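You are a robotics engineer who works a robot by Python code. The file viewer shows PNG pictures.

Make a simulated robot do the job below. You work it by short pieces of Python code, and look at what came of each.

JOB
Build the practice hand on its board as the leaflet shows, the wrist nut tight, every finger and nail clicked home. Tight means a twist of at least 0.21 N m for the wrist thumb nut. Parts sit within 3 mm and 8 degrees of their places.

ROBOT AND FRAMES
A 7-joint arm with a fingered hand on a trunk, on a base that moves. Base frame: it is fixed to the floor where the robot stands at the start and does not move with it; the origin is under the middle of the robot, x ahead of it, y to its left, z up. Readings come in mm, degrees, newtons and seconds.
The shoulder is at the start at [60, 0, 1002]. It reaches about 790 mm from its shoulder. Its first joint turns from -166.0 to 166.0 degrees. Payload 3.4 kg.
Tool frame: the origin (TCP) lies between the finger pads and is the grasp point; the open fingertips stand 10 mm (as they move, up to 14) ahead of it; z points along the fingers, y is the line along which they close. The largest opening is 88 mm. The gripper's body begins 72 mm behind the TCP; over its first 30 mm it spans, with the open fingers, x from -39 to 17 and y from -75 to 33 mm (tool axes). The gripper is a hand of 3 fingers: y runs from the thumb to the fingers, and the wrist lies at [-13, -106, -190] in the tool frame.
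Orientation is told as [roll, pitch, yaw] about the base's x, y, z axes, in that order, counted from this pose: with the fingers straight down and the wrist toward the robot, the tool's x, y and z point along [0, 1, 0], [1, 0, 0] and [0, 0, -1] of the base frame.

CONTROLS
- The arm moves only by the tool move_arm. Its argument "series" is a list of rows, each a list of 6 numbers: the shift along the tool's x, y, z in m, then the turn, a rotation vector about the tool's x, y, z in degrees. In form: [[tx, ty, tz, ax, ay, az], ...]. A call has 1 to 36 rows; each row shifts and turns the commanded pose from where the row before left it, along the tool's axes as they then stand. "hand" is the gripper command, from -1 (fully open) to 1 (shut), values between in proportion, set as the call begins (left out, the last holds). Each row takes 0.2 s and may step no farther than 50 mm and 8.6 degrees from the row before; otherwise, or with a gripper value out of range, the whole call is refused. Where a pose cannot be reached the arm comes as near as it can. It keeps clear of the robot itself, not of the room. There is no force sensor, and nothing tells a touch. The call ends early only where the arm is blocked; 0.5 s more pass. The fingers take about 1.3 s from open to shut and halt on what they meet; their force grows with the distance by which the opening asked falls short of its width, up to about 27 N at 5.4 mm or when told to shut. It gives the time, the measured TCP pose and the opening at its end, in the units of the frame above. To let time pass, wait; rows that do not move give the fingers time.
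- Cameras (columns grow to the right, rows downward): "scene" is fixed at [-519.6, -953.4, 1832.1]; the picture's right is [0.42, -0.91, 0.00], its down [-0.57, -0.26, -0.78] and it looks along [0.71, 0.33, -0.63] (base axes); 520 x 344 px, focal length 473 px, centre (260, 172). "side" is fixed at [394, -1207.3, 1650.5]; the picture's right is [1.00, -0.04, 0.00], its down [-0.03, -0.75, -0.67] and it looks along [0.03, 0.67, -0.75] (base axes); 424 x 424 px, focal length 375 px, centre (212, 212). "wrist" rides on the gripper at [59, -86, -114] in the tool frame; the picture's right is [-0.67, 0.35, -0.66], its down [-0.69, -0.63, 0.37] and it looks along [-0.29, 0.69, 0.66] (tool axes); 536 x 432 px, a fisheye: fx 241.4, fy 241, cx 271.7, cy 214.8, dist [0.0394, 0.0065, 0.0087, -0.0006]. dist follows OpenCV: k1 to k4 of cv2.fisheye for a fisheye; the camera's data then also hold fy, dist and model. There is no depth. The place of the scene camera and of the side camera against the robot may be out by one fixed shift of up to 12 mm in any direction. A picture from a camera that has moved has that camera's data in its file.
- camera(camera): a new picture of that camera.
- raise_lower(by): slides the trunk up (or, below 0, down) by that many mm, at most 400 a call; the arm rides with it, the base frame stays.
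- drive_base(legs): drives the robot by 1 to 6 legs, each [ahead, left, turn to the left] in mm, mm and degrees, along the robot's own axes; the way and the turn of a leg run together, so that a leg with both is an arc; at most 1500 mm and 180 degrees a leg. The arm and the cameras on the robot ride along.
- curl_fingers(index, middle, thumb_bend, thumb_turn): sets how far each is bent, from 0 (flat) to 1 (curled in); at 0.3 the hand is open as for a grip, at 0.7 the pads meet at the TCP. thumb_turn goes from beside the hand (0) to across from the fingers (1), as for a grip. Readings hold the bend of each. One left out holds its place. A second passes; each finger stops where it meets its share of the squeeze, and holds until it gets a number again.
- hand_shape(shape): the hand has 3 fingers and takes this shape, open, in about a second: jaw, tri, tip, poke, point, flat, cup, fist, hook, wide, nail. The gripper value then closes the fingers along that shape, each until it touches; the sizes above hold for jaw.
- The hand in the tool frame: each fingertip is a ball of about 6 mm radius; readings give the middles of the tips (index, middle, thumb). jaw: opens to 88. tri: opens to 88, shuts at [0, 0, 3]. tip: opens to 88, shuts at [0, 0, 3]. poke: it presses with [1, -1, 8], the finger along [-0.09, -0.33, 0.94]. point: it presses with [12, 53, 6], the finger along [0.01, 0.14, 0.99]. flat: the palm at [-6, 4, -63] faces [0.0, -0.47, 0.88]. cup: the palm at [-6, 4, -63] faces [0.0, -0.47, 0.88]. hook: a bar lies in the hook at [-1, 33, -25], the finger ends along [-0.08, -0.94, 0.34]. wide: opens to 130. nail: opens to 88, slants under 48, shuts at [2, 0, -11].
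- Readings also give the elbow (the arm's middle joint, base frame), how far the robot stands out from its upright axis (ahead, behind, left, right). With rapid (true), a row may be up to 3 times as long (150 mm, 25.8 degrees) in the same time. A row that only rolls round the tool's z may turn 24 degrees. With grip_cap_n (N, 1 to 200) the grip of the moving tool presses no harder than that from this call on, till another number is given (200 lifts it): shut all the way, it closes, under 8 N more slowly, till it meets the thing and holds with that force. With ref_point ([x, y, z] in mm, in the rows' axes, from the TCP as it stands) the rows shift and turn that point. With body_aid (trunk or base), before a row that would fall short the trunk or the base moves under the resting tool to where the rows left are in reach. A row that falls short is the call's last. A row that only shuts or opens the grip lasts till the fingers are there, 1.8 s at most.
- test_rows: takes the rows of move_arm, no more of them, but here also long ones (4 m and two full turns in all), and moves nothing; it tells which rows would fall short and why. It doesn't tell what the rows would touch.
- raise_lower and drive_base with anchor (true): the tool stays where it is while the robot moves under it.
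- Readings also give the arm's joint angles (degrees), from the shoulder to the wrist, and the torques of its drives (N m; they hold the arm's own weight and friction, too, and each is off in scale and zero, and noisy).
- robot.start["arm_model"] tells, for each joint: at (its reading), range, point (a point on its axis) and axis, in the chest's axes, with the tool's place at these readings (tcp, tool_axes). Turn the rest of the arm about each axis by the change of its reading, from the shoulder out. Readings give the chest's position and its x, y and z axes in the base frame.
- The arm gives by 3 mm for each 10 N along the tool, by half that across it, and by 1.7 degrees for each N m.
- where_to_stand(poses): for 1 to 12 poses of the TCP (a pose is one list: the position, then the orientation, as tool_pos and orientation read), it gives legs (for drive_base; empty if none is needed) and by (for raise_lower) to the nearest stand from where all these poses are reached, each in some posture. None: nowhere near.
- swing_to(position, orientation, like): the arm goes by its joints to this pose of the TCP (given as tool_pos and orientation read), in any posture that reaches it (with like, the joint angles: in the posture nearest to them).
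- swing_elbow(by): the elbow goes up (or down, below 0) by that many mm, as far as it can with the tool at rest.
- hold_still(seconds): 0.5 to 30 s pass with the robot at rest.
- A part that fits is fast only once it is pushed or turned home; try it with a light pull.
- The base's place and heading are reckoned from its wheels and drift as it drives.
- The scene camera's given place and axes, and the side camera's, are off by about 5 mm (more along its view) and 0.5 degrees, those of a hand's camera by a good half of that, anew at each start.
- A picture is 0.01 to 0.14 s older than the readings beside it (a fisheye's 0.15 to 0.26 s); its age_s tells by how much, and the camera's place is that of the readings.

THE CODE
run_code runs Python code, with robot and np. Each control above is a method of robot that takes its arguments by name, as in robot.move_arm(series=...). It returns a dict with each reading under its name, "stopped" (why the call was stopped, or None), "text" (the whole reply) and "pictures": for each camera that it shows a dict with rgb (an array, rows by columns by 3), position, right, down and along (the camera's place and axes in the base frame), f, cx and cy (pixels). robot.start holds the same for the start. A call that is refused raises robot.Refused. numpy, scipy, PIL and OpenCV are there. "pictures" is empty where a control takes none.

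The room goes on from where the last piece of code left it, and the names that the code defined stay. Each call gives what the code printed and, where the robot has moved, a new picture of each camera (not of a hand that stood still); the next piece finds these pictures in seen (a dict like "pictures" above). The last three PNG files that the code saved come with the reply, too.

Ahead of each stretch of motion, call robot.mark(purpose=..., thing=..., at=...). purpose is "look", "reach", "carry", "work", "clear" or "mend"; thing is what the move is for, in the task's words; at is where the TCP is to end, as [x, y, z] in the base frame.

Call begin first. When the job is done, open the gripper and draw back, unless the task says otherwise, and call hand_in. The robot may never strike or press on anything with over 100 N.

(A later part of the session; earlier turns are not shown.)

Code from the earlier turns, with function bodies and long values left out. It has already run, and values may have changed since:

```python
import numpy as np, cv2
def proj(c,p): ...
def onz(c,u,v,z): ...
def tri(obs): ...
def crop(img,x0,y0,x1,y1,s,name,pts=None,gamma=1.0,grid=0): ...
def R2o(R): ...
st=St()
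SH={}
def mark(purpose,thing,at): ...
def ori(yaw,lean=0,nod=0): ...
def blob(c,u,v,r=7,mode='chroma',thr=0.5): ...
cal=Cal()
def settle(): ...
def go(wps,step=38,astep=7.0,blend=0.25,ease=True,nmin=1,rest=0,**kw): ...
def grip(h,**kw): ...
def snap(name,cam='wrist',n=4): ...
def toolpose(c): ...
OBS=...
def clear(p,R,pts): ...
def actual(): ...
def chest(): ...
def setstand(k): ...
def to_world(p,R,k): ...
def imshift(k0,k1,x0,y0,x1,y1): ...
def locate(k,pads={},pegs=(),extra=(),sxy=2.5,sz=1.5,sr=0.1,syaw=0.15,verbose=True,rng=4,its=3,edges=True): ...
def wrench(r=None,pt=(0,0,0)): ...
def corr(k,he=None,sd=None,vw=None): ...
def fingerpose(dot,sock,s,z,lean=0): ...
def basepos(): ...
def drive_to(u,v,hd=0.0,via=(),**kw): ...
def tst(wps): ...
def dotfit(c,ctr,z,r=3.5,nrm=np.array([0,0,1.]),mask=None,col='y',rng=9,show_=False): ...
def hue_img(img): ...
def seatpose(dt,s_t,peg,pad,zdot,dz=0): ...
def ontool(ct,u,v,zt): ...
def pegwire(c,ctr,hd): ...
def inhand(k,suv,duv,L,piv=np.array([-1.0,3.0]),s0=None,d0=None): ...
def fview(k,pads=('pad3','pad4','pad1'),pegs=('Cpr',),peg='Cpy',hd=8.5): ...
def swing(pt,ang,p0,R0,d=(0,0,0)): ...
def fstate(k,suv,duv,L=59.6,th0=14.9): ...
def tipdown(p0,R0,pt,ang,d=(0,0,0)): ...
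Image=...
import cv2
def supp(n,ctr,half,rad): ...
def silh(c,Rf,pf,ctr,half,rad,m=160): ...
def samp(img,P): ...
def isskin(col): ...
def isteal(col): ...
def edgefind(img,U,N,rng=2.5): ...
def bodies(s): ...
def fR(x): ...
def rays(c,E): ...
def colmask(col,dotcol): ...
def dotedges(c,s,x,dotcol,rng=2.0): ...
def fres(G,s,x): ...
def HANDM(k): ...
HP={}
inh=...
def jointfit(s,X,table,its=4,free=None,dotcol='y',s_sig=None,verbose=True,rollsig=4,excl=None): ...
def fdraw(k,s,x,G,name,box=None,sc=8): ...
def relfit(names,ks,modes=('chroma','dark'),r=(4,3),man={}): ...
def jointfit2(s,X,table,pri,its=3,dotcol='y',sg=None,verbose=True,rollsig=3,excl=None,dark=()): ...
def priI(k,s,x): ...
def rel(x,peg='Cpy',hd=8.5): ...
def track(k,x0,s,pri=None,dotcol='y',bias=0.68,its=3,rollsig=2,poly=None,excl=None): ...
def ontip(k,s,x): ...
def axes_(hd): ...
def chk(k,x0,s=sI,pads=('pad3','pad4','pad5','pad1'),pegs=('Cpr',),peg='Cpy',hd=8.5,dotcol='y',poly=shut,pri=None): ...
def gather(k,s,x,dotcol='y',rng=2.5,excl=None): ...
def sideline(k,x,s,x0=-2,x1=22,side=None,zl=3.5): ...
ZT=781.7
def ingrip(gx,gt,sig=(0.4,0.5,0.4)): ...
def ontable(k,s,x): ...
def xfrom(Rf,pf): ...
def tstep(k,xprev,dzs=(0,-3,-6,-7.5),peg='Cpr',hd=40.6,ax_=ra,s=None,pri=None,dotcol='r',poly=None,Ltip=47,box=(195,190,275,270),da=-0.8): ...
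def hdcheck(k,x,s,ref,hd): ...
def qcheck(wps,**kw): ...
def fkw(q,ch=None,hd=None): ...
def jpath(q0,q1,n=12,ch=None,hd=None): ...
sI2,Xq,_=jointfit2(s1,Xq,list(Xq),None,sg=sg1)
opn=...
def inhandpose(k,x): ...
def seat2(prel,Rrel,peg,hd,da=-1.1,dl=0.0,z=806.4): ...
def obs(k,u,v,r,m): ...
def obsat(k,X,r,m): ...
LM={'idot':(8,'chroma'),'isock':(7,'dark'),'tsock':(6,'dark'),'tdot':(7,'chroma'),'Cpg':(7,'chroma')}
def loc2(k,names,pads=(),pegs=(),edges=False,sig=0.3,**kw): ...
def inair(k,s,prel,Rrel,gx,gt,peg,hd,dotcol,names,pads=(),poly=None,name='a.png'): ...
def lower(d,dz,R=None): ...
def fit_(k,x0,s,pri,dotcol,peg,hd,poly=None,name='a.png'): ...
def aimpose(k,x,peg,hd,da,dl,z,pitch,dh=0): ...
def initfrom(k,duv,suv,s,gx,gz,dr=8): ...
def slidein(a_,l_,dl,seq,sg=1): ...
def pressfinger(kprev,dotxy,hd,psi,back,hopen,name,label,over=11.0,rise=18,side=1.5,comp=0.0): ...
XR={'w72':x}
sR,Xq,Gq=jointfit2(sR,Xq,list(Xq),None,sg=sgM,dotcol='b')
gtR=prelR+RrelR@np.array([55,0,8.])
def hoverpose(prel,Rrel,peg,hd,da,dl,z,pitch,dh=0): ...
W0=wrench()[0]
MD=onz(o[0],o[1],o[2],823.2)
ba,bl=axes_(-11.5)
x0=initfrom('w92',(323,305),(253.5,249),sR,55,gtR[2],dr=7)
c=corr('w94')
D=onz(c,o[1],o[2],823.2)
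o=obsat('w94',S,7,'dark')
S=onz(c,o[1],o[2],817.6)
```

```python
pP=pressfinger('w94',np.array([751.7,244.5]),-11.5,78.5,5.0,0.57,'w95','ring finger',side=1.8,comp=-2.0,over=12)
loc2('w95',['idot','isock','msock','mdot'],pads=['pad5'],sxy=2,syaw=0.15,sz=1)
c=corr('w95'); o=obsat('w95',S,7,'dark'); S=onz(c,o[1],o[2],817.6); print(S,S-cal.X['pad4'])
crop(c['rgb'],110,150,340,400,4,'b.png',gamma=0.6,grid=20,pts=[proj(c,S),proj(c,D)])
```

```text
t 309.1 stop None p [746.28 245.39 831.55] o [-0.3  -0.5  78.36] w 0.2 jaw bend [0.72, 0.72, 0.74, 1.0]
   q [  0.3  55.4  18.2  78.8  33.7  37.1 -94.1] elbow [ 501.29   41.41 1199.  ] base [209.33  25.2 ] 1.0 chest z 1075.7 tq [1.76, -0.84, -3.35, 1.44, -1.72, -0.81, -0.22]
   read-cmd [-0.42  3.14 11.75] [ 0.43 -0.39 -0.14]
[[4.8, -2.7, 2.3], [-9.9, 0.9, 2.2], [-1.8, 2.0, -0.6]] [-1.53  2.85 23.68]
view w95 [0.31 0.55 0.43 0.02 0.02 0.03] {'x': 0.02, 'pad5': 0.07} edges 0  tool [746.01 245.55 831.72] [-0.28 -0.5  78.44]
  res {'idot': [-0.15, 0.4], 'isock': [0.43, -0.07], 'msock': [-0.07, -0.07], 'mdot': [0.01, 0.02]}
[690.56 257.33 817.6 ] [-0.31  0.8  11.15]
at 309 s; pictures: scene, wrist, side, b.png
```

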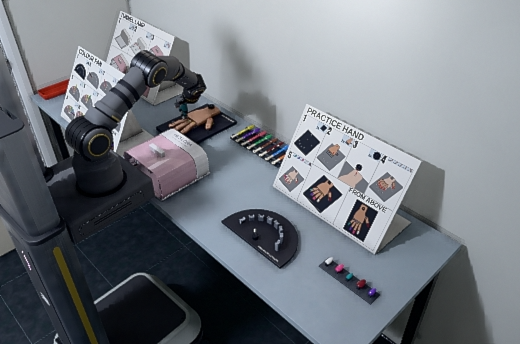

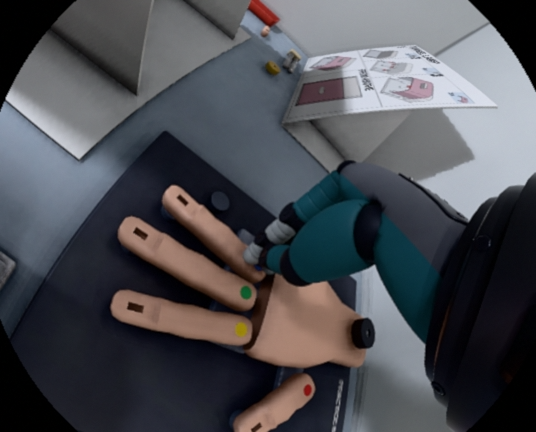

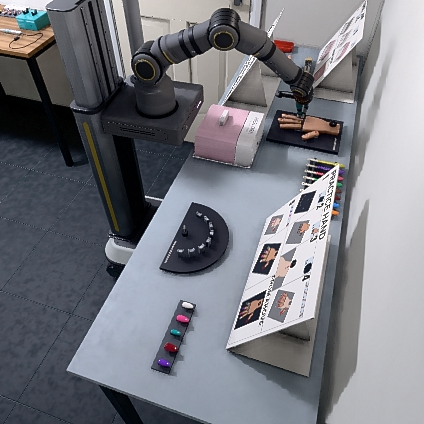

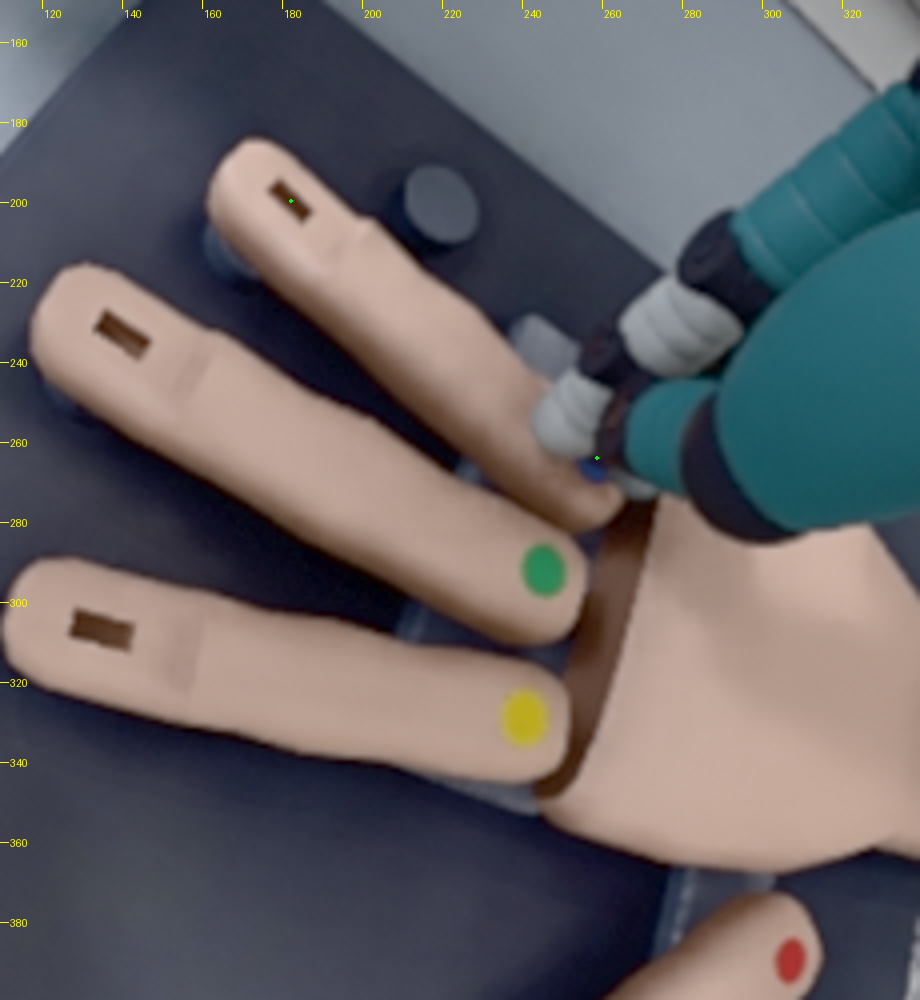

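```python
cal.X['rsock']=S.copy(); LM['rsock']=(7,'dark'); cal.X['rdot']=np.array([751.7,244.5,823.2]); LM['rdot']=(7,'chroma')
snap('d10','side'); snap('s4','scene')
L0=np.array([638,775,790.])
res=[]
for k,c in SH.items():
    if not k.startswith('w'): continue
    try:
        cc=corr(k); uv=proj(cc,L0); d=np.linalg.norm(np.array(cc['position'])-L0)
        if 20<uv[0]<516 and 20<uv[1]<412: res.append((round(d),k,np.round(uv),np.round(cc['position'])))
    except Exception as e: pass
res=sorted(res,key=lambda x:x[0])
for r in res[:40:2]: print(r)
ims=[]
for k in ['w95','w77','w59','w89']+[r[1] for r in res[:4]]:
    c=corr(k); u=np.round(proj(c,L0)).astype(int); y0=max(u[1]-25,0)
    im=c['rgb'][y0:y0+50,u[0]-25:u[0]+25]; ims.append(cv2.resize(im,None,fx=6,fy=6,interpolation=cv2.INTER_CUBIC))
Image.fromarray(np.vstack([np.hstack(ims[:4]),np.hstack(ims[4:])])).save('a.png')
crop(SH['d10']['rgb'],265,30,325,90,14,'b.png',grid=10)
```

```text
(534, 'w20', array([361., 124.]), array([645., 253., 904.]))
(544, 'w19', array([344., 133.]), array([648., 254., 945.]))
(580, 'w8', array([269.,  46.]), array([704., 229., 976.]))
(605, 'w92', array([292.,  45.]), array([626., 186., 927.]))
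(609, 'w94', array([289.,  49.]), array([634., 183., 930.]))
(646, 'w84', array([307.,  59.]), array([629., 145., 932.]))
(651, 'w78', array([318.,  75.]), array([638., 141., 939.]))
(651, 'w81', array([323.,  76.]), array([650., 140., 933.]))
(651, 'w87', array([321.,  76.]), array([661., 141., 935.]))
(652, 'w82', array([326.,  79.]), array([652., 139., 933.]))
(653, 'w86', array([321.,  76.]), array([653., 138., 934.]))
(658, 'w77', array([311.,  84.]), array([633., 142., 970.]))
(667, 'w11', array([303.,  71.]), array([731., 122., 890.]))
(668, 'w13', array([298.,  73.]), array([731., 123., 905.]))
(668, 'w13_1', array([298.,  73.]), array([731., 123., 905.]))
(683, 'w61', array([328.,  85.]), array([704., 112., 941.]))
(684, 'w62', array([342.,  93.]), array([688., 107., 928.]))
(688, 'w52', array([343., 102.]), array([667., 104., 939.]))
(688, 'w56', array([352., 106.]), array([668., 101., 928.]))
(688, 'w58', array([354., 103.]), array([686., 104., 932.]))
Traceback (most recent call last):
  File "code175", line 18, in <module>
    Image.fromarray(np.vstack([np.hstack(ims[:4]),np.hstack(ims[4:])])).save('a.png')
    ~~~~~~~~~~~~~~~^^^^^^^^^^^^^^^^^^^^^^^^^^^^^^^^^^^^^^^^^^^^^^^^^^^^
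TypeError: Cannot handle this data type: (1, 1, 3), <f4
at 309 s; pictures: none, as the robot has not moved
```

```python
ims=[]; kk=['w95','w77','w59','w93','w20','w19','w8','w11']
for k in kk:
    c=corr(k); u=np.round(proj(c,L0)).astype(int); y0=max(u[1]-18,0); print(k,u[0]-18,y0)
    im=c['rgb'][y0:y0+36,u[0]-18:u[0]+18]; ims.append(cv2.resize(im,None,fx=9,fy=9,interpolation=cv2.INTER_CUBIC).clip(0,255).astype(np.uint8))
Image.fromarray(np.vstack([np.hstack(ims[:4]),np.hstack(ims[4:])])).save('a.png')
crop(SH['d10']['rgb'],265,30,325,90,14,'b.png',grid=10)
```

```text
w95 250 14
w77 293 66
w59 309 67
w93 271 30
w20 343 106
w19 326 115
w8 251 28
w11 285 53
at 309 s; pictures: a.png, b.png
```

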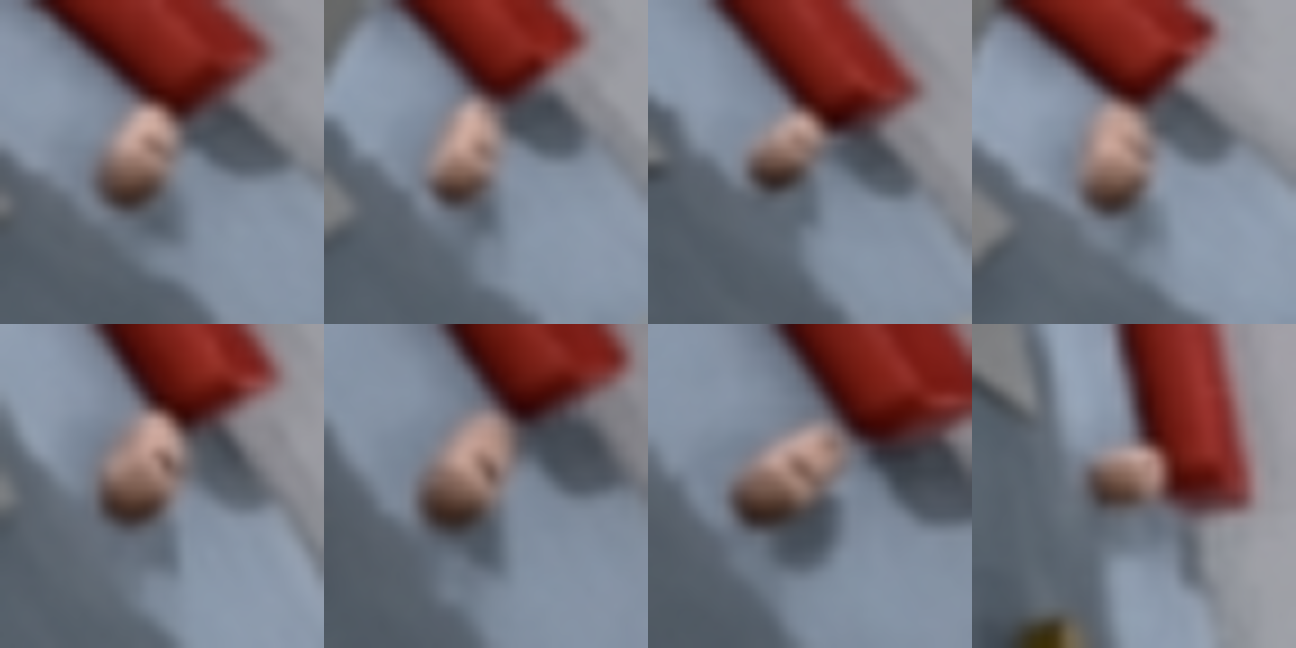

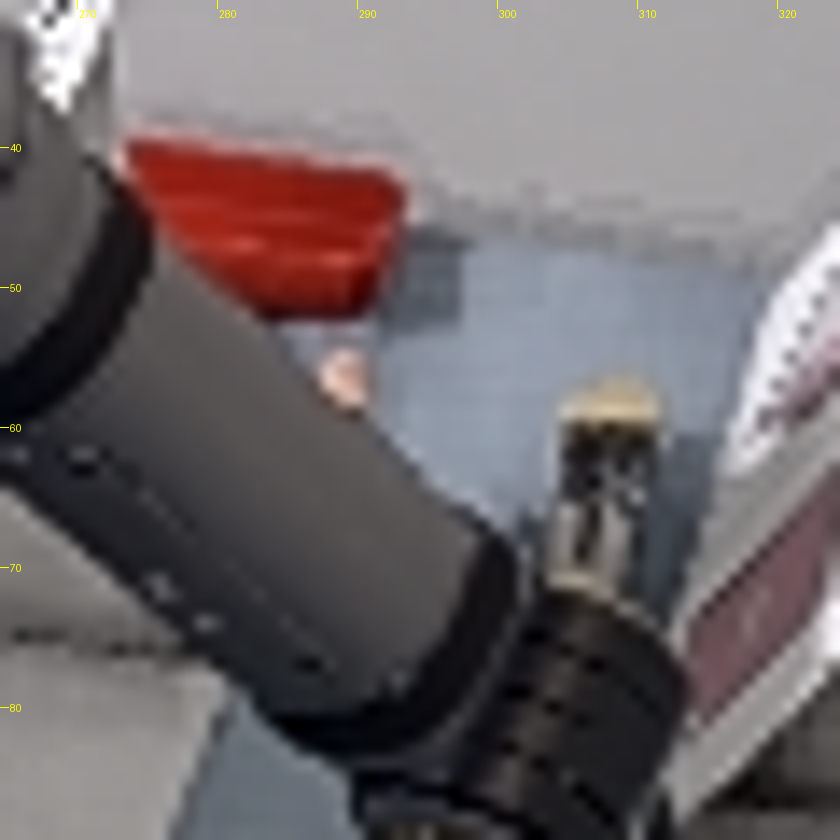

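```python
def rr(k,u,v): return (corr(k),u,v)
print('near dot',tri([rr('w20',343+165/9-0.5,106+(460-324)/9-0.5),rr('w19',326+(487-324)/9-0.5,115+(468-324)/9-0.5),rr('w8',251+(800-648)/9-0.5,28+(467-324)/9-0.5),rr('w77',293+(483-324)/9-0.5,66+148/9-0.5)]))
for k,u,v in [('w20',343+165/9-0.5,106+(460-324)/9-0.5),('w19',326+(487-324)/9-0.5,115+(468-324)/9-0.5),('w8',251+(800-648)/9-0.5,28+(467-324)/9-0.5)]: print(onz(corr(k),u,v,797))
print('far',onz(corr('w8'),251+(830-648)/9-0.5,28+(440-324)/9-0.5,792))
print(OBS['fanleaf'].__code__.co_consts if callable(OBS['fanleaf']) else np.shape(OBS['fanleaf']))
ch,hd=chest(); b0=basepos()[0]
gL=np.array([636,792,792.5]); RL=ori(8)
for vb in (380,430,480,530,570):
    d=np.r_[0,vb-b0[1],0]
    T=np.array([660,gL[1]-d[1]-25,1095.])
    s1_,q1=qcheck([(pP+[0,0,40],None),(np.array([720,220,980]),ori(55)),(T,ori(20))])
    sw=min(clear(*fkw(q1,ch+d*t,hd))[0] for t in np.linspace(0,1,12))
    s2_,q2=qcheck([(gL+[5,0,200],RL),(gL+[0,0,60],RL),(gL,RL)],q=q1,ch=ch+d,hd=hd,p0=T+d,Ra=ori(20))
    print(vb,s1_,'\n    drive',round(sw),'\n   ',s2_)
```

```text
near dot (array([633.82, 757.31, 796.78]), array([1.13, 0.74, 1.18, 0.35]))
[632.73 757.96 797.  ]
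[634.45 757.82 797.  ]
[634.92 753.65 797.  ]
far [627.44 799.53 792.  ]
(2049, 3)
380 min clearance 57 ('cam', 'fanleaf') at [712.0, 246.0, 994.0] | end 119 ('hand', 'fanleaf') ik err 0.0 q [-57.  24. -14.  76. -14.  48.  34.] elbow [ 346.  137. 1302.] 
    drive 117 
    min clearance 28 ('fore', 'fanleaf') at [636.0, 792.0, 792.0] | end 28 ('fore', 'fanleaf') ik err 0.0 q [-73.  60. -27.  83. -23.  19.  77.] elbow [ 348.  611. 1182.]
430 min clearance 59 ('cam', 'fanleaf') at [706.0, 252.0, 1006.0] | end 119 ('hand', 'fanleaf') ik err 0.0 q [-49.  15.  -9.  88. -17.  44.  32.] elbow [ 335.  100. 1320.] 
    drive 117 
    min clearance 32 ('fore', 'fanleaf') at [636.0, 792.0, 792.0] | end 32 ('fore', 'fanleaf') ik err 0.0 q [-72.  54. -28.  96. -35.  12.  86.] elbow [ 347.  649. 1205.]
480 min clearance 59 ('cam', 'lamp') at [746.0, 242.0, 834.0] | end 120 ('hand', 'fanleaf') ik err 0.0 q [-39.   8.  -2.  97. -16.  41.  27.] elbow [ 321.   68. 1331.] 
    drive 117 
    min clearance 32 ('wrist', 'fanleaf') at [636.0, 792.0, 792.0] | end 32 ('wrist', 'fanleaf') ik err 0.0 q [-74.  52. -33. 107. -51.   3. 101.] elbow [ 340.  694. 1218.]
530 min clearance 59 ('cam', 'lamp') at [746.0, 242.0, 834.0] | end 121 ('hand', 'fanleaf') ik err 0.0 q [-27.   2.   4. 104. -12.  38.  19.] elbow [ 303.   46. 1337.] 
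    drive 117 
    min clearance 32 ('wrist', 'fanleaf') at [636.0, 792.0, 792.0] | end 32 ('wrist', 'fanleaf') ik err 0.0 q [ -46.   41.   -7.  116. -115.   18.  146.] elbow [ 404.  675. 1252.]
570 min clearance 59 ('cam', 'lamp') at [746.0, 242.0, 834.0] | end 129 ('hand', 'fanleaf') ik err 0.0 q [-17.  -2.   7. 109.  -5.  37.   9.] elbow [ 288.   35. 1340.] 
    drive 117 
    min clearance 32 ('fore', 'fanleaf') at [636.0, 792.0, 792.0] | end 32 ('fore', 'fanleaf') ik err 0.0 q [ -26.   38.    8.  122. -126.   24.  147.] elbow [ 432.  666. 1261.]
at 309 s; pictures: none, as the robot has not moved
```

```python
gL=np.array([628.3,793.6,792.5]); RL=ori(8.6); vb=400; d=np.r_[0,vb-b0[1],0]
T=np.array([665,gL[1]-d[1]-20,1040.])
W=[(pP+[0,0,45],None),(np.array([725,250,960]),ori(60)),(T,ori(12))]
s1_,q1=qcheck(W); print(s1_)
print([round(clear(*fkw(q1,ch+d*t,hd))[0]) for t in np.linspace(0,1,12)])
print(qcheck([(gL+[12,0,170],RL),(gL+[0,0,70],RL),(gL,RL)],q=q1,ch=ch+d,hd=hd,p0=T+d,Ra=ori(12))[0]); tst(W)
print(st.r['stands out'])
```

```text
min clearance 34 ('cam', 'fanleaf') at [708.0, 290.0, 982.0] | end 71 ('hand', 'fanleaf') ik err 0.0 q [-72.  29. -34.  83.  -8.  41.  40.] elbow [ 329.  163. 1292.]
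[71, 71, 70, 70, 70, 70, 69, 69, 69, 69, 74, 88]
min clearance 33 ('wrist', 'fanleaf') at [628.0, 794.0, 792.0] | end 33 ('wrist', 'fanleaf') ik err 0.0 q [-79.  60. -35.  90.  -5.  14.  63.] elbow [ 325.  637. 1185.]
every row is in reach
[583.0, 266.0, 276.0, 259.0]
at 309 s; pictures: scene, wrist, side
```

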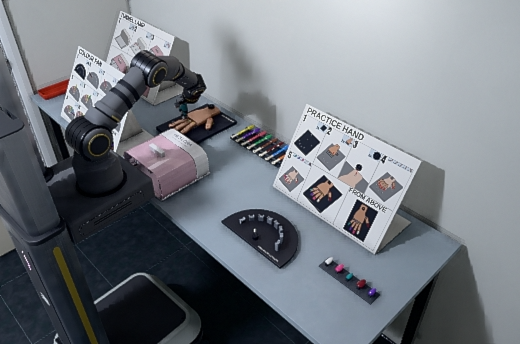

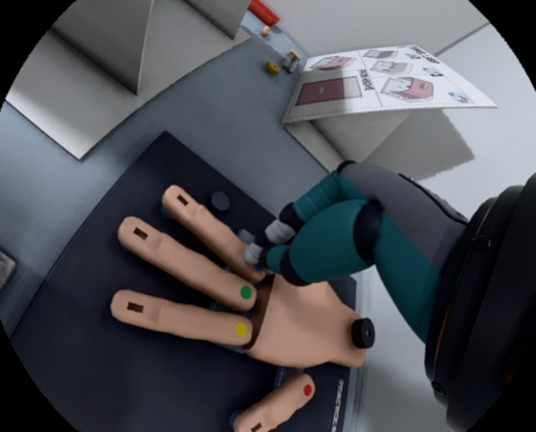

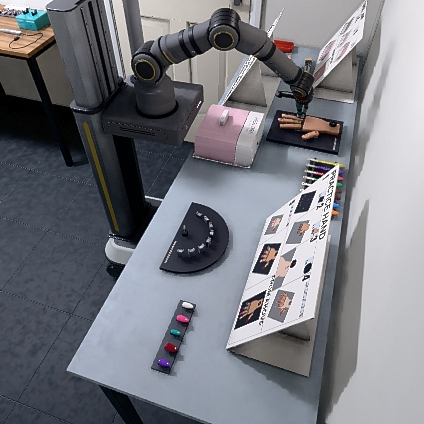

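```python
mark('clear','ring finger',pP+[0,0,40])
go([(pP+[0,0,30],None)],step=20,quiet=True)
mark('reach','little finger',gL)
W=[(np.array([738,248,990]),ori(62)),(T,ori(12))]; print(qcheck(W)[0])
go(W,hand=0.3,quiet=True); actual()
drive_to(208,vb,0.7)
settle(); snap('w96'); actual()
c=corr('w96'); crop(c['rgb'],0,0,536,432,2,'a.png',gamma=0.8,grid=20,pts=[proj(c,[633.8,757,797]),proj(c,[627.4,799.5,792]),proj(c,[575,685,1048]),proj(c,[420,685,783]),proj(c,cal.X['ynut'])])
```

```text
min clearance 57 ('cam', 'fanleaf') at [717.0, 289.0, 1004.0] | end 71 ('hand', 'fanleaf') ik err 0.0 q [-69.  27. -28.  84. -13.  41.  43.] elbow [ 336.  156. 1297.]
clearance now (np.float64(68.3165712861294), 'hand', 'fanleaf')
t 316.7 stop None p [ 670.09  774.84 1038.75] o [ 0.1  -0.3  11.26] w 30.1 jaw bend [0.56, 0.57, 0.57, 1.0]
   q [-67.7  27.1 -27.   84.7 -13.7  40.6  44.2] elbow [ 344.69  540.61 1295.4 ] base [215.81 417.6 ] 0.6 chest z 1077.0 tq [-0.18, -9.13, -1.17, -5.7, -0.15, -0.44, 0.05]
   base now [213.52 412.33] 0.8633533079604404
clearance now (np.float64(87.94316142513779), 'wrist', 'fanleaf')
at 317 s; pictures: scene, wrist, side, a.png
```

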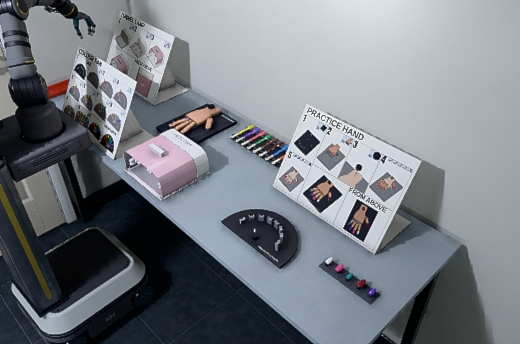

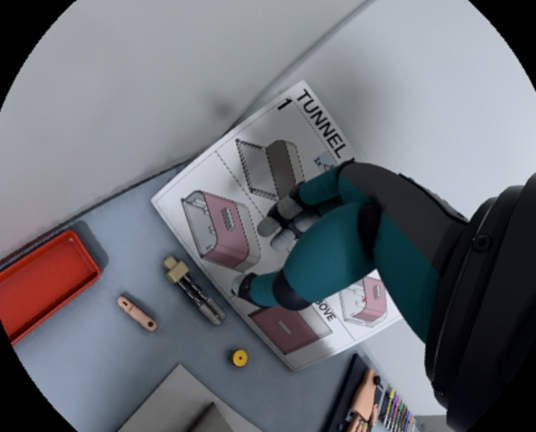

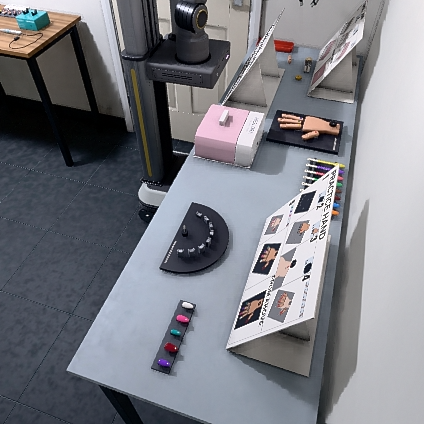

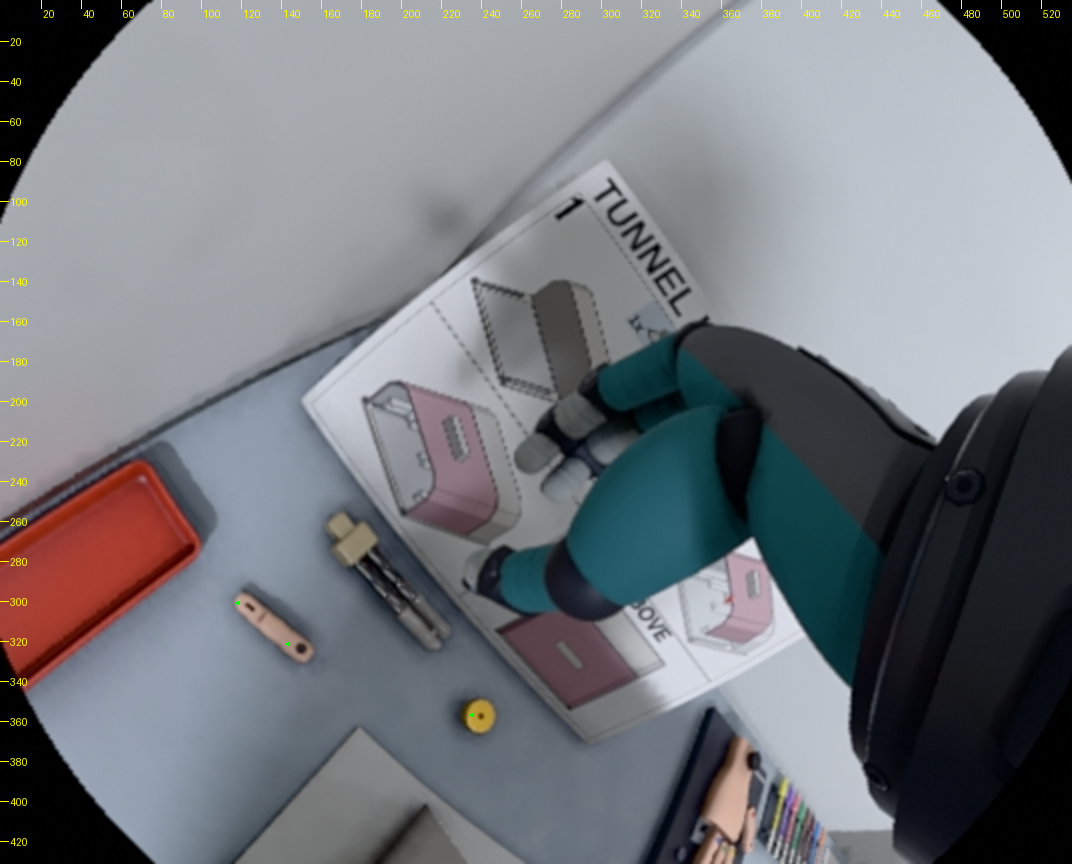

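```python
k='w96'; c=corr(k)
for n in ['ynut','tunb','tunr']: print(n,cal.X[n].round(1),np.round(proj(c,cal.X[n]),1))
print(proj(c,[870,229.8,838]),proj(c,[651,314.2,800]),proj(c,[910.6,308,800]))
crop(c['rgb'],280,340,420,432,8,'c.png',gamma=0.7,grid=10)
bd=blob(c,149.8,323.5,5,'dark'); bs=blob(c,124.3,302.7,4,'dark'); print(onz(c,bd[0],bd[1],797),onz(c,bs[0],bs[1],792.5), onz(c,179,363,784), onz(c,99.5,275,805))
```

```text
ynut [697.4 607.  790.5] [235.4 357. ]
tunb [755.5 477.3 784.5] [291.7 370.9]
tunr [ 905.7  478.4 1048.3] [431.6 294.2]
[376.92 380.27] [318.81 448.62] [356.13 353.15]
[638.66 747.94 797.  ] [631.98 791.82 792.5 ] [629.34 674.19 784.  ] [627.53 841.4  805.  ]
at 317 s; pictures: c.png
```

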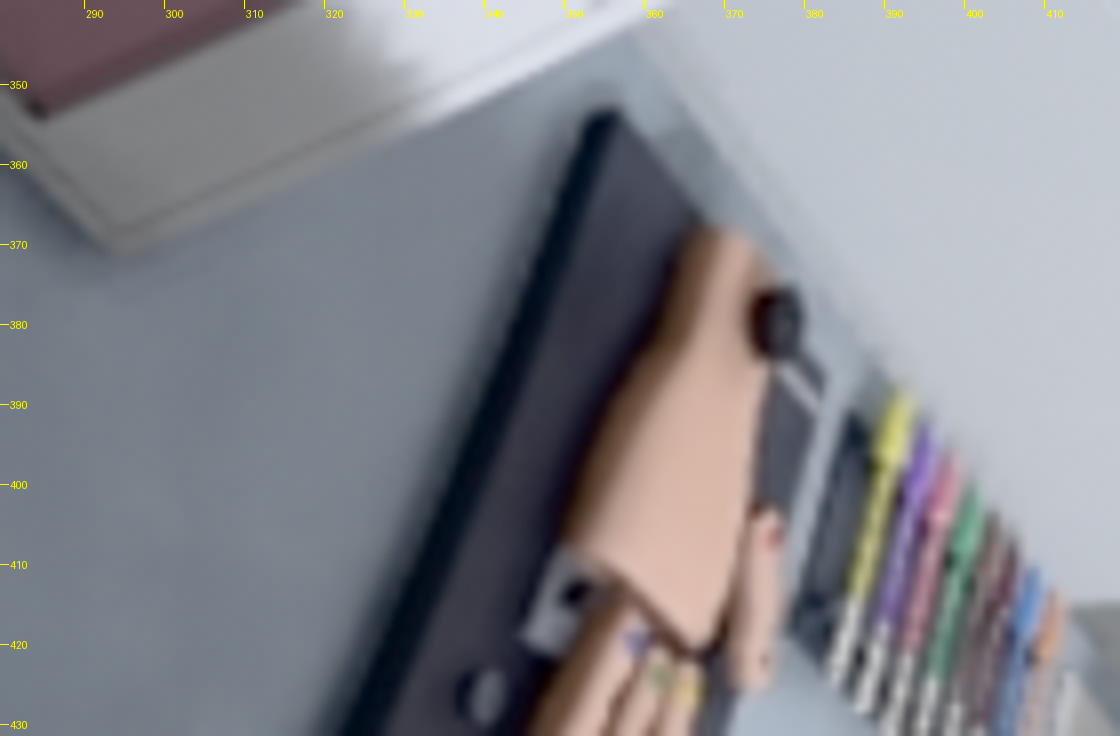

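```python
by=blob(c,239.7,357.5,4,'dark'); print(by)
locate(k,extra=[(np.array([910.6,308,800.]),np.array([356,353.]),0.5),(np.array([870,229.8,838.]),np.array([377.3,379.6]),0.5),(cal.X['tunb'],np.array([294.2,371.0]),1.0),(cal.X['ynut'],np.array([239.5,357.7]),1.5),(np.array([633.8,757,797.]),np.array(bd),1.5)],edges=False,sxy=10,syaw=0.8,sz=0.7)
setstand(k); c=corr(k)
D=onz(c,bd[0],bd[1],797); S=onz(c,bs[0],bs[1],792.5); hL=np.degrees(np.arctan2(*(D-S)[1::-1])); print(D,S,hL,np.linalg.norm((D-S)[:2]),onz(c,179,363,784),onz(c,99.5,275,805))
la,ll=axes_(hL); gL=D-37*la; gL[2]=792.5; RL=ori(hL+90)
p,R=to_world(gL,RL,k); print(p-gL,R2o(R))
W=[(gL+[10,0,150],RL),(gL+[0,0,70],RL),(gL+[0,0,30],RL)]
print(qcheck(W+[(gL,RL)])[0]); tst(W+[(gL,RL)])
```

```text
[240.05 357.62]
view w96 [-3.57  7.89  0.45 -0.11 -0.06 -0.17] {'x': 1.89} edges 0  tool [ 666.57  780.65 1039.77] [-0.06 -0.19 11.16]
stand 6 [-7.02  3.69  0.1 ]
[635.39 754.86 797.  ] [628.81 798.84 792.5 ] -81.49714816992851 44.46794579731571 [625.87 680.94 784.  ] [624.48 848.52 805.  ]
[ 3.56 -7.1  -0.66] [0.11 0.04 8.67]
min clearance 31 ('wrist', 'fanleaf') at [630.0, 791.0, 792.0] | end 31 ('wrist', 'fanleaf') ik err 0.0 q [-78.  58. -33.  93. -14.  12.  70.] elbow [ 331.  644. 1194.]
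every row is in reach
at 317 s; pictures: scene, wrist, side
```

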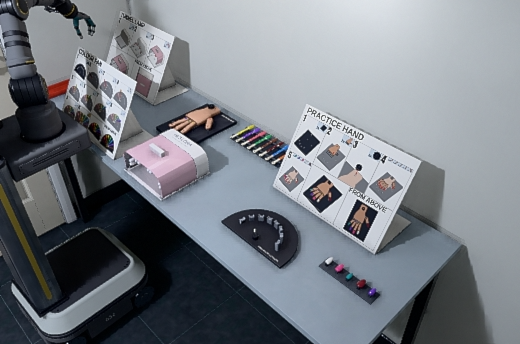

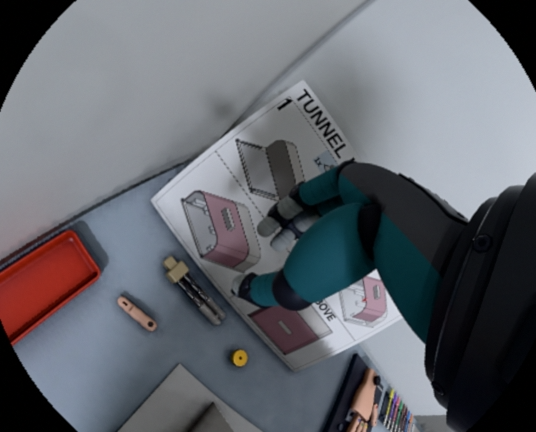

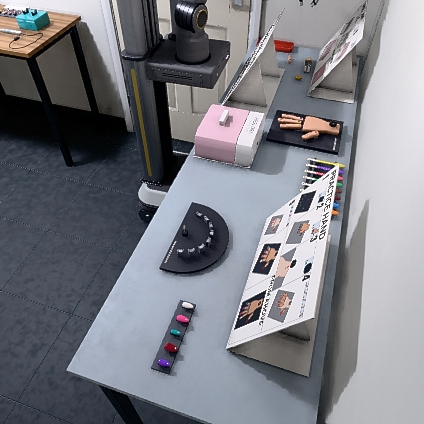

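```python
mark('reach','little finger',gL)
go([(gL+[14,0,170],RL),(gL+[0,0,55],RL)],step=30,rest=3); actual()
snap('w97'); c=corr('w97')
sL=sI2.copy(); sL[0]=44.4; sL[3]=7.5; sL[9]=7.0; sL[1]=15.5
crop(c['rgb'],120,170,330,350,5,'a.png',gamma=0.8,grid=20,pts=[proj(c,D),proj(c,S)])
```

```text
t 319.6 stop None p [630.07 790.24 847.85] o [0.2 0.1 8.5] w 30.1 jaw bend [0.56, 0.57, 0.57, 1.0]
   q [-77.3  47.5 -31.9  96.1 -17.3  17.2  67.3] elbow [ 333.37  611.98 1229.7 ] base [215.78 417.37] 0.6 chest z 1077.0 tq [0.02, -10.77, -2.3, -4.27, -0.08, -0.27, -0.02]
   read-cmd [ 0.15 -1.21  0.35] [ 0.18  0.13 -0.01]
clearance now (np.float64(32.15090799149074), 'wrist', 'fanleaf')
at 320 s; pictures: scene, wrist, side, a.png
```

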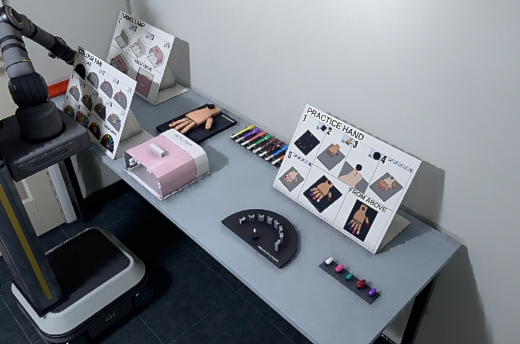

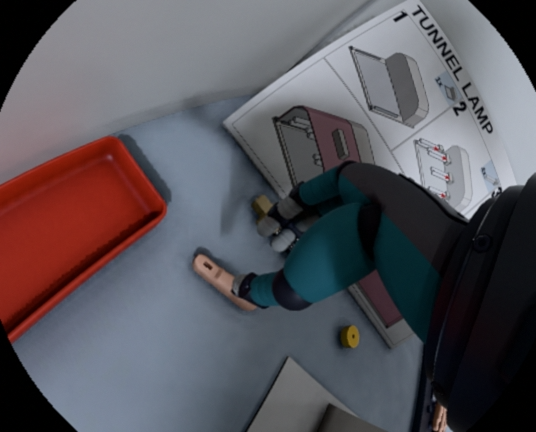

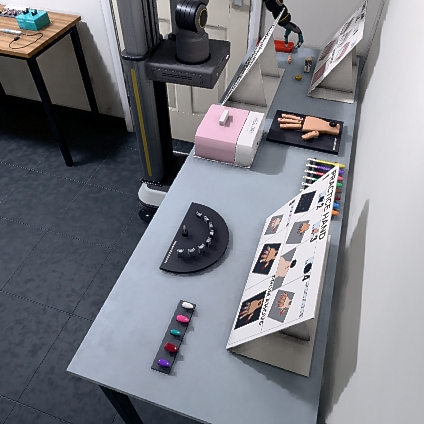

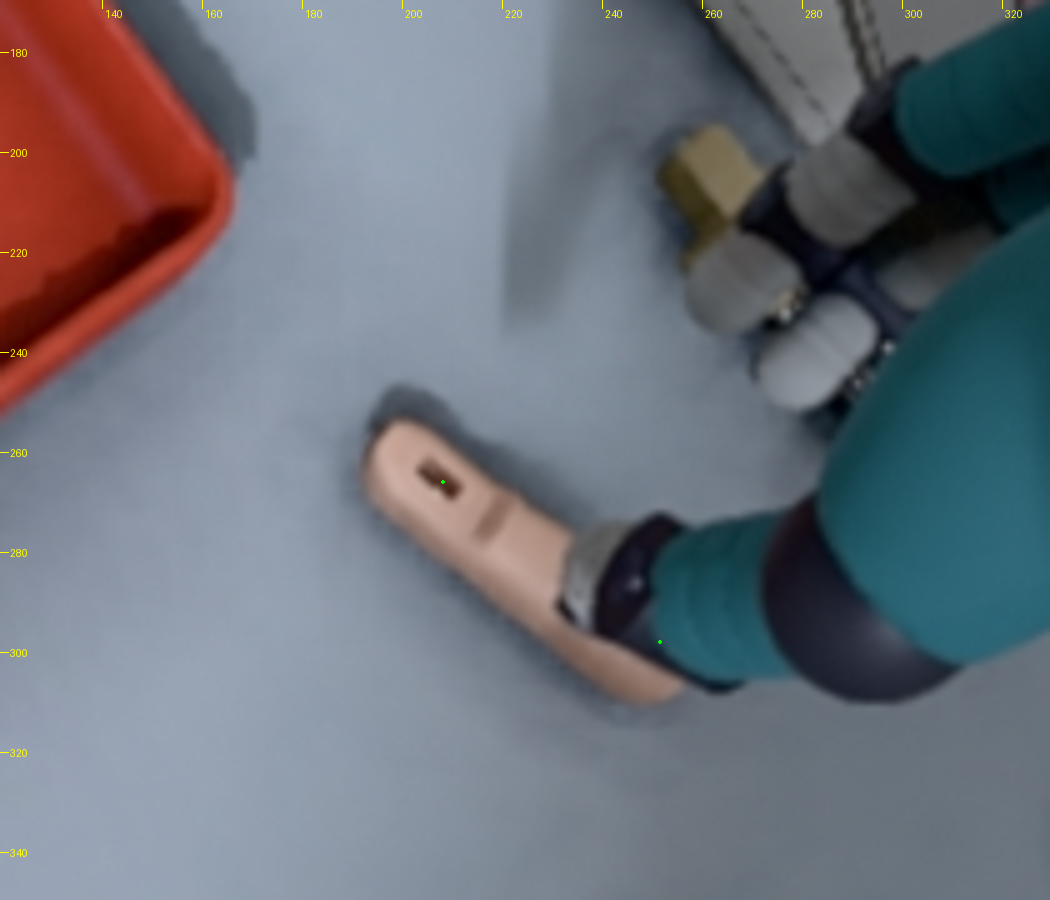

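```python
HP['w96']=None; HP['w97']=[[(229,285),(236,275),(248,271),(290,268),(300,312),(262,312),(250,303),(240,299),(232,294)]]
Xq={k_:np.r_[D[:2],ZT,hL,0,0] for k_ in ['w96','w97']}
sL,XL,Gq=jointfit2(sL,Xq,list(Xq),None,sg=np.array([1,0.7,1,1,0.5,0.5,0.5,0.3,1,1,0.5,0.5,0.5,0.2]),dotcol='k')
x=XL['w97']; la,ll=axes_(x[3]); gL=x[:3]-42.0*la; gL[2]=792.0; RL=ori(x[3]+90)
p,R=to_world(gL,RL,'w97'); p=gL+(p-gL)*0.7; print(p-gL)
go([(p+[0,0,25],RL),(p,RL)],step=14,rest=3); actual()
snap('w98'); HP['w98']=opn
Xq=dict(XL); Xq['w98']=XL['w97'].copy()
sL,XL,Gq=jointfit2(sL,Xq,list(Xq),None,sg=np.array([1,0.7,1,1,0.5,0.5,0.5,0.3,1,1,0.5,0.5,0.5,0.2]),dotcol='k')
print(inhandpose('w98',XL['w98'])[0],toolpose(corr('w98'))[0]); fdraw('w98',sL,XL['w98'],Gq['w98'],'a.png'); fdraw('w96',sL,XL['w96'],Gq['w96'],'b.png',sc=14)
```

```text
{'L': 44.4, 'T': 15.3, 'e': 10.2, 'w': 7.4, 'rx': 6.6, 'ry': 6.9, 'rz': 5.4, 'Ts': 11.0, 'e2': 10.3, 'w2': 7.1, 'sx': 9.0, 'sy': 5.1, 'sz': 3.5, 'rd': 3.8} bias 0.0
w96 [635.21 754.89 781.69 -81.71   0.    -0.01] sd [0.24 0.27 0.2  0.37 0.1  0.2 ] rms 0.38
w97 [634.47 755.2  781.71 -82.45   0.    -0.03] sd [0.32 0.31 0.2  0.4  0.1  0.2 ] rms 0.6
[-0.16  0.77 -0.81]
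t 321.5 stop None p [628.24 797.23 792.55] o [0.1 0.1 7.6] w 30.2 jaw bend [0.56, 0.57, 0.57, 1.0]
   q [-78.2  57.9 -32.3  91.7 -15.1  13.9  72. ] elbow [ 338.72  636.63 1187.  ] base [215.78 417.37] 0.6 chest z 1077.1 tq [0.09, -10.52, -1.97, -3.4, -0.03, -0.22, -0.05]
   read-cmd [-0.55 -0.37  1.36] [0.09 0.11 0.05]
clearance now (np.float64(38.702372410684006), 'wrist', 'fanleaf')
{'L': 44.4, 'T': 15.1, 'e': 10.2, 'w': 7.4, 'rx': 6.7, 'ry': 6.9, 'rz': 5.4, 'Ts': 10.9, 'e2': 10.4, 'w2': 7.1, 'sx': 8.9, 'sy': 5.0, 'sz': 3.6, 'rd': 3.7} bias 0.0
w96 [635.24 754.85 781.69 -81.7    0.    -0.01] sd [0.24 0.27 0.2  0.37 0.1  0.2 ] rms 0.37
w97 [634.49 755.14 781.71 -82.5    0.    -0.03] sd [0.33 0.31 0.2  0.4  0.1  0.2 ] rms 0.57
w98 [623.79 755.29 781.7  -97.69  -0.    -0.  ] sd [5.02 0.76 0.2  6.45 0.1  0.2 ] rms 0.42
[-41.06  -9.19  11.59] [627.53 797.19 793.31]
at 322 s; pictures: scene, wrist, side, a.png, b.png
```

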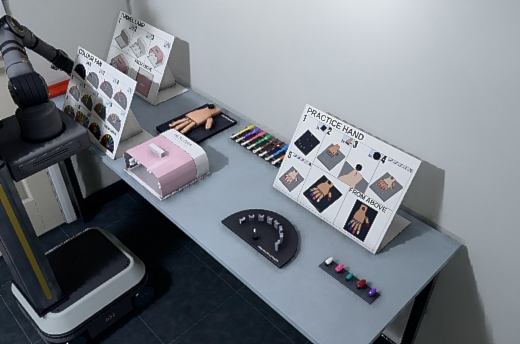

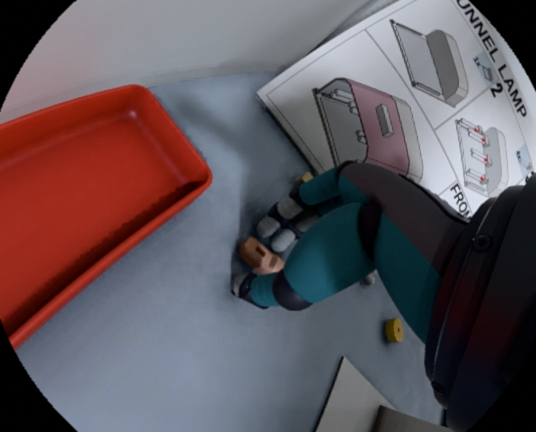

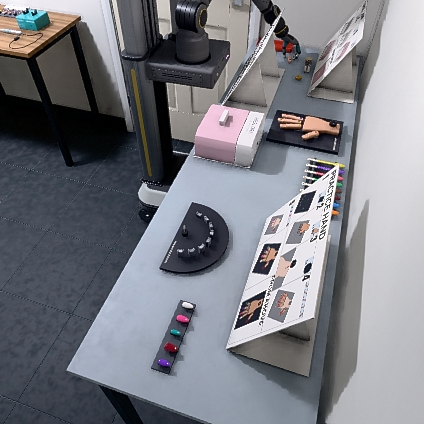

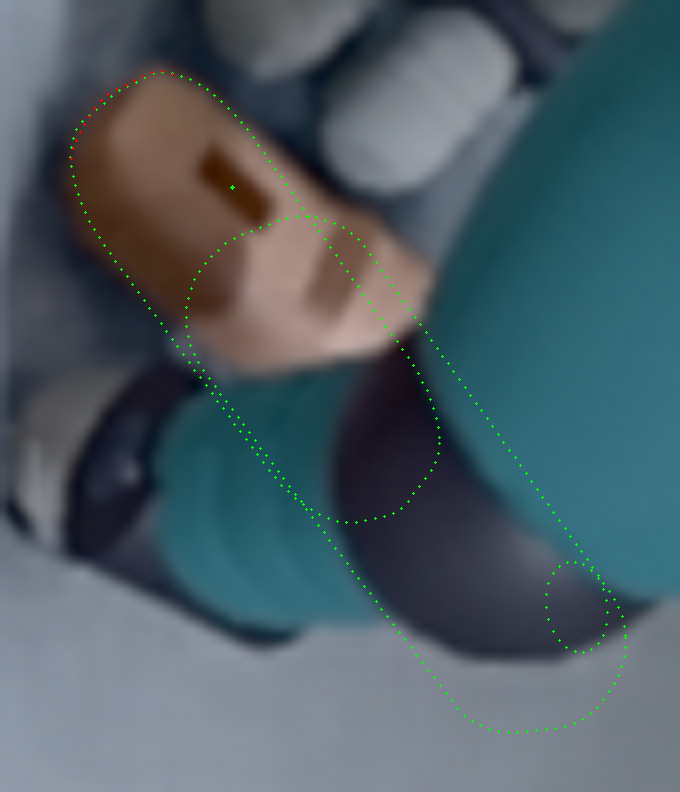

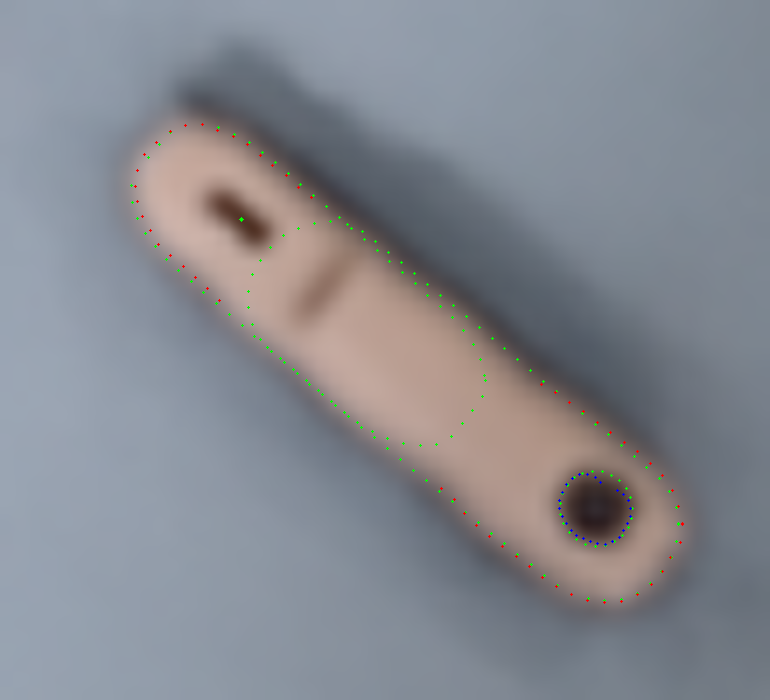

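```python
c=corr('w98'); pt,Rt=toolpose(c); b=blob(c,259.5,254,7,'dark'); S=onz(c,b[0],b[1],792.6); print(S,Rt.T@(S-pt))
go([(st.cp+Rt@np.array([0,1.0,1.1]),None)],nmin=1,quiet=True)
grip(1,grip_cap_n=12); settle()
snap('w99'); print(st.r['fingertips'])
c=corr('w99'); pt,Rt=toolpose(c); print(pt,R2o(Rt))
crop(c['rgb'],220,215,340,325,8,'a.png',gamma=0.7,grid=10)
```

```text
[629.71 799.34 792.6 ] [1.84 2.45 0.71]
t 322.8 stop None p [629.37 797.94 792.85] o [0.3 0.3 7.7] w 17.5 jaw bend [0.62, 0.64, 0.62, 1.0]
   q [-77.7  58.  -31.9  91.2 -15.1  14.   71.6] elbow [ 337.53  642.15 1190.6 ] base [215.78 417.37] 0.6 chest z 1076.7 tq [1.41, -8.16, -1.82, -2.4, -0.13, 0.05, -0.07]
   read-cmd [-0.41  0.21  2.76] [0.26 0.34 0.15]
[[4.4, 8.6, 3.7], [-8.9, 7.9, 4.2], [0.2, -15.7, 2.7]]
[627.97 799.23 793.17] [0.18 0.31 7.66]
at 323 s; pictures: scene, wrist, side, a.png
```

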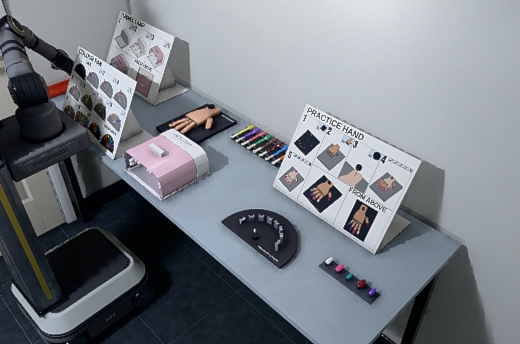

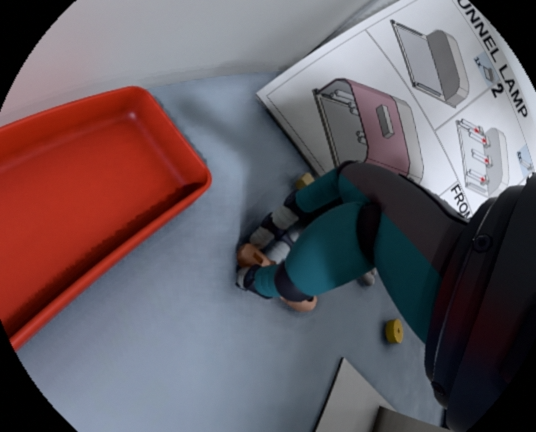

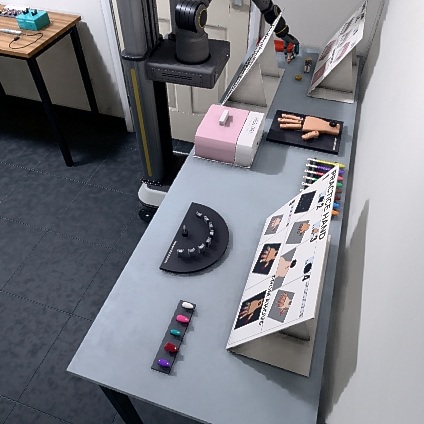

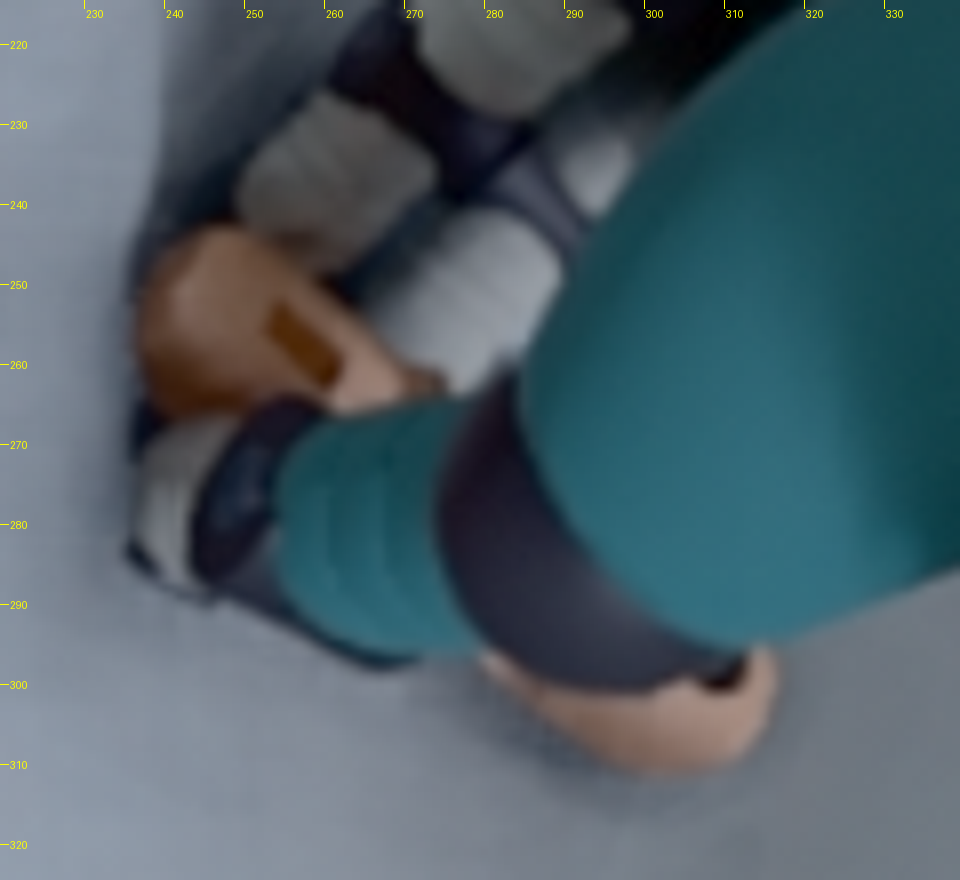

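```python
go([(st.cp+[0,0,2.6],None)],nmin=2,rest=3)
snap('w100'); print(st.r['fingertips'])
c=corr('w100'); pt,Rt=toolpose(c); print(pt,R2o(Rt))
print(imshift('w99','w100',150,130,215,200),imshift('w99','w100',375,310,415,350),imshift('w98','w100',150,130,215,200),imshift('w98','w100',375,310,415,350))
crop(c['rgb'],220,215,340,325,8,'a.png',gamma=0.7,grid=10)
```

```text
t 324.6 stop None p [630.01 797.32 792.35] o [0.1 0.2 7.6] w 5.2 jaw bend [0.68, 0.68, 0.66, 1.0]
   q [-77.7  58.  -32.1  91.2 -15.1  14.   71.7] elbow [ 342.28  637.66 1189.1 ] base [215.78 417.37] 0.6 chest z 1076.6 tq [-0.27, -9.96, -2.84, -3.45, -0.02, -0.28, 0.03]
   read-cmd [ 0.24 -0.41 -0.34] [0.07 0.21 0.05]
[[4.6, 8.0, 3.3], [-8.9, 7.9, 4.2], [0.3, -13.2, 2.8]]
[630.02 798.73 793.24] [0.12 0.11 7.58]
(array([-2.23,  0.99]), 0.996) (array([-0.29,  0.5 ]), 0.988) (array([-2.59,  2.65]), 0.994) (array([-0.15,  1.18]), 0.974)
at 325 s; pictures: scene, wrist, side, a.png
```

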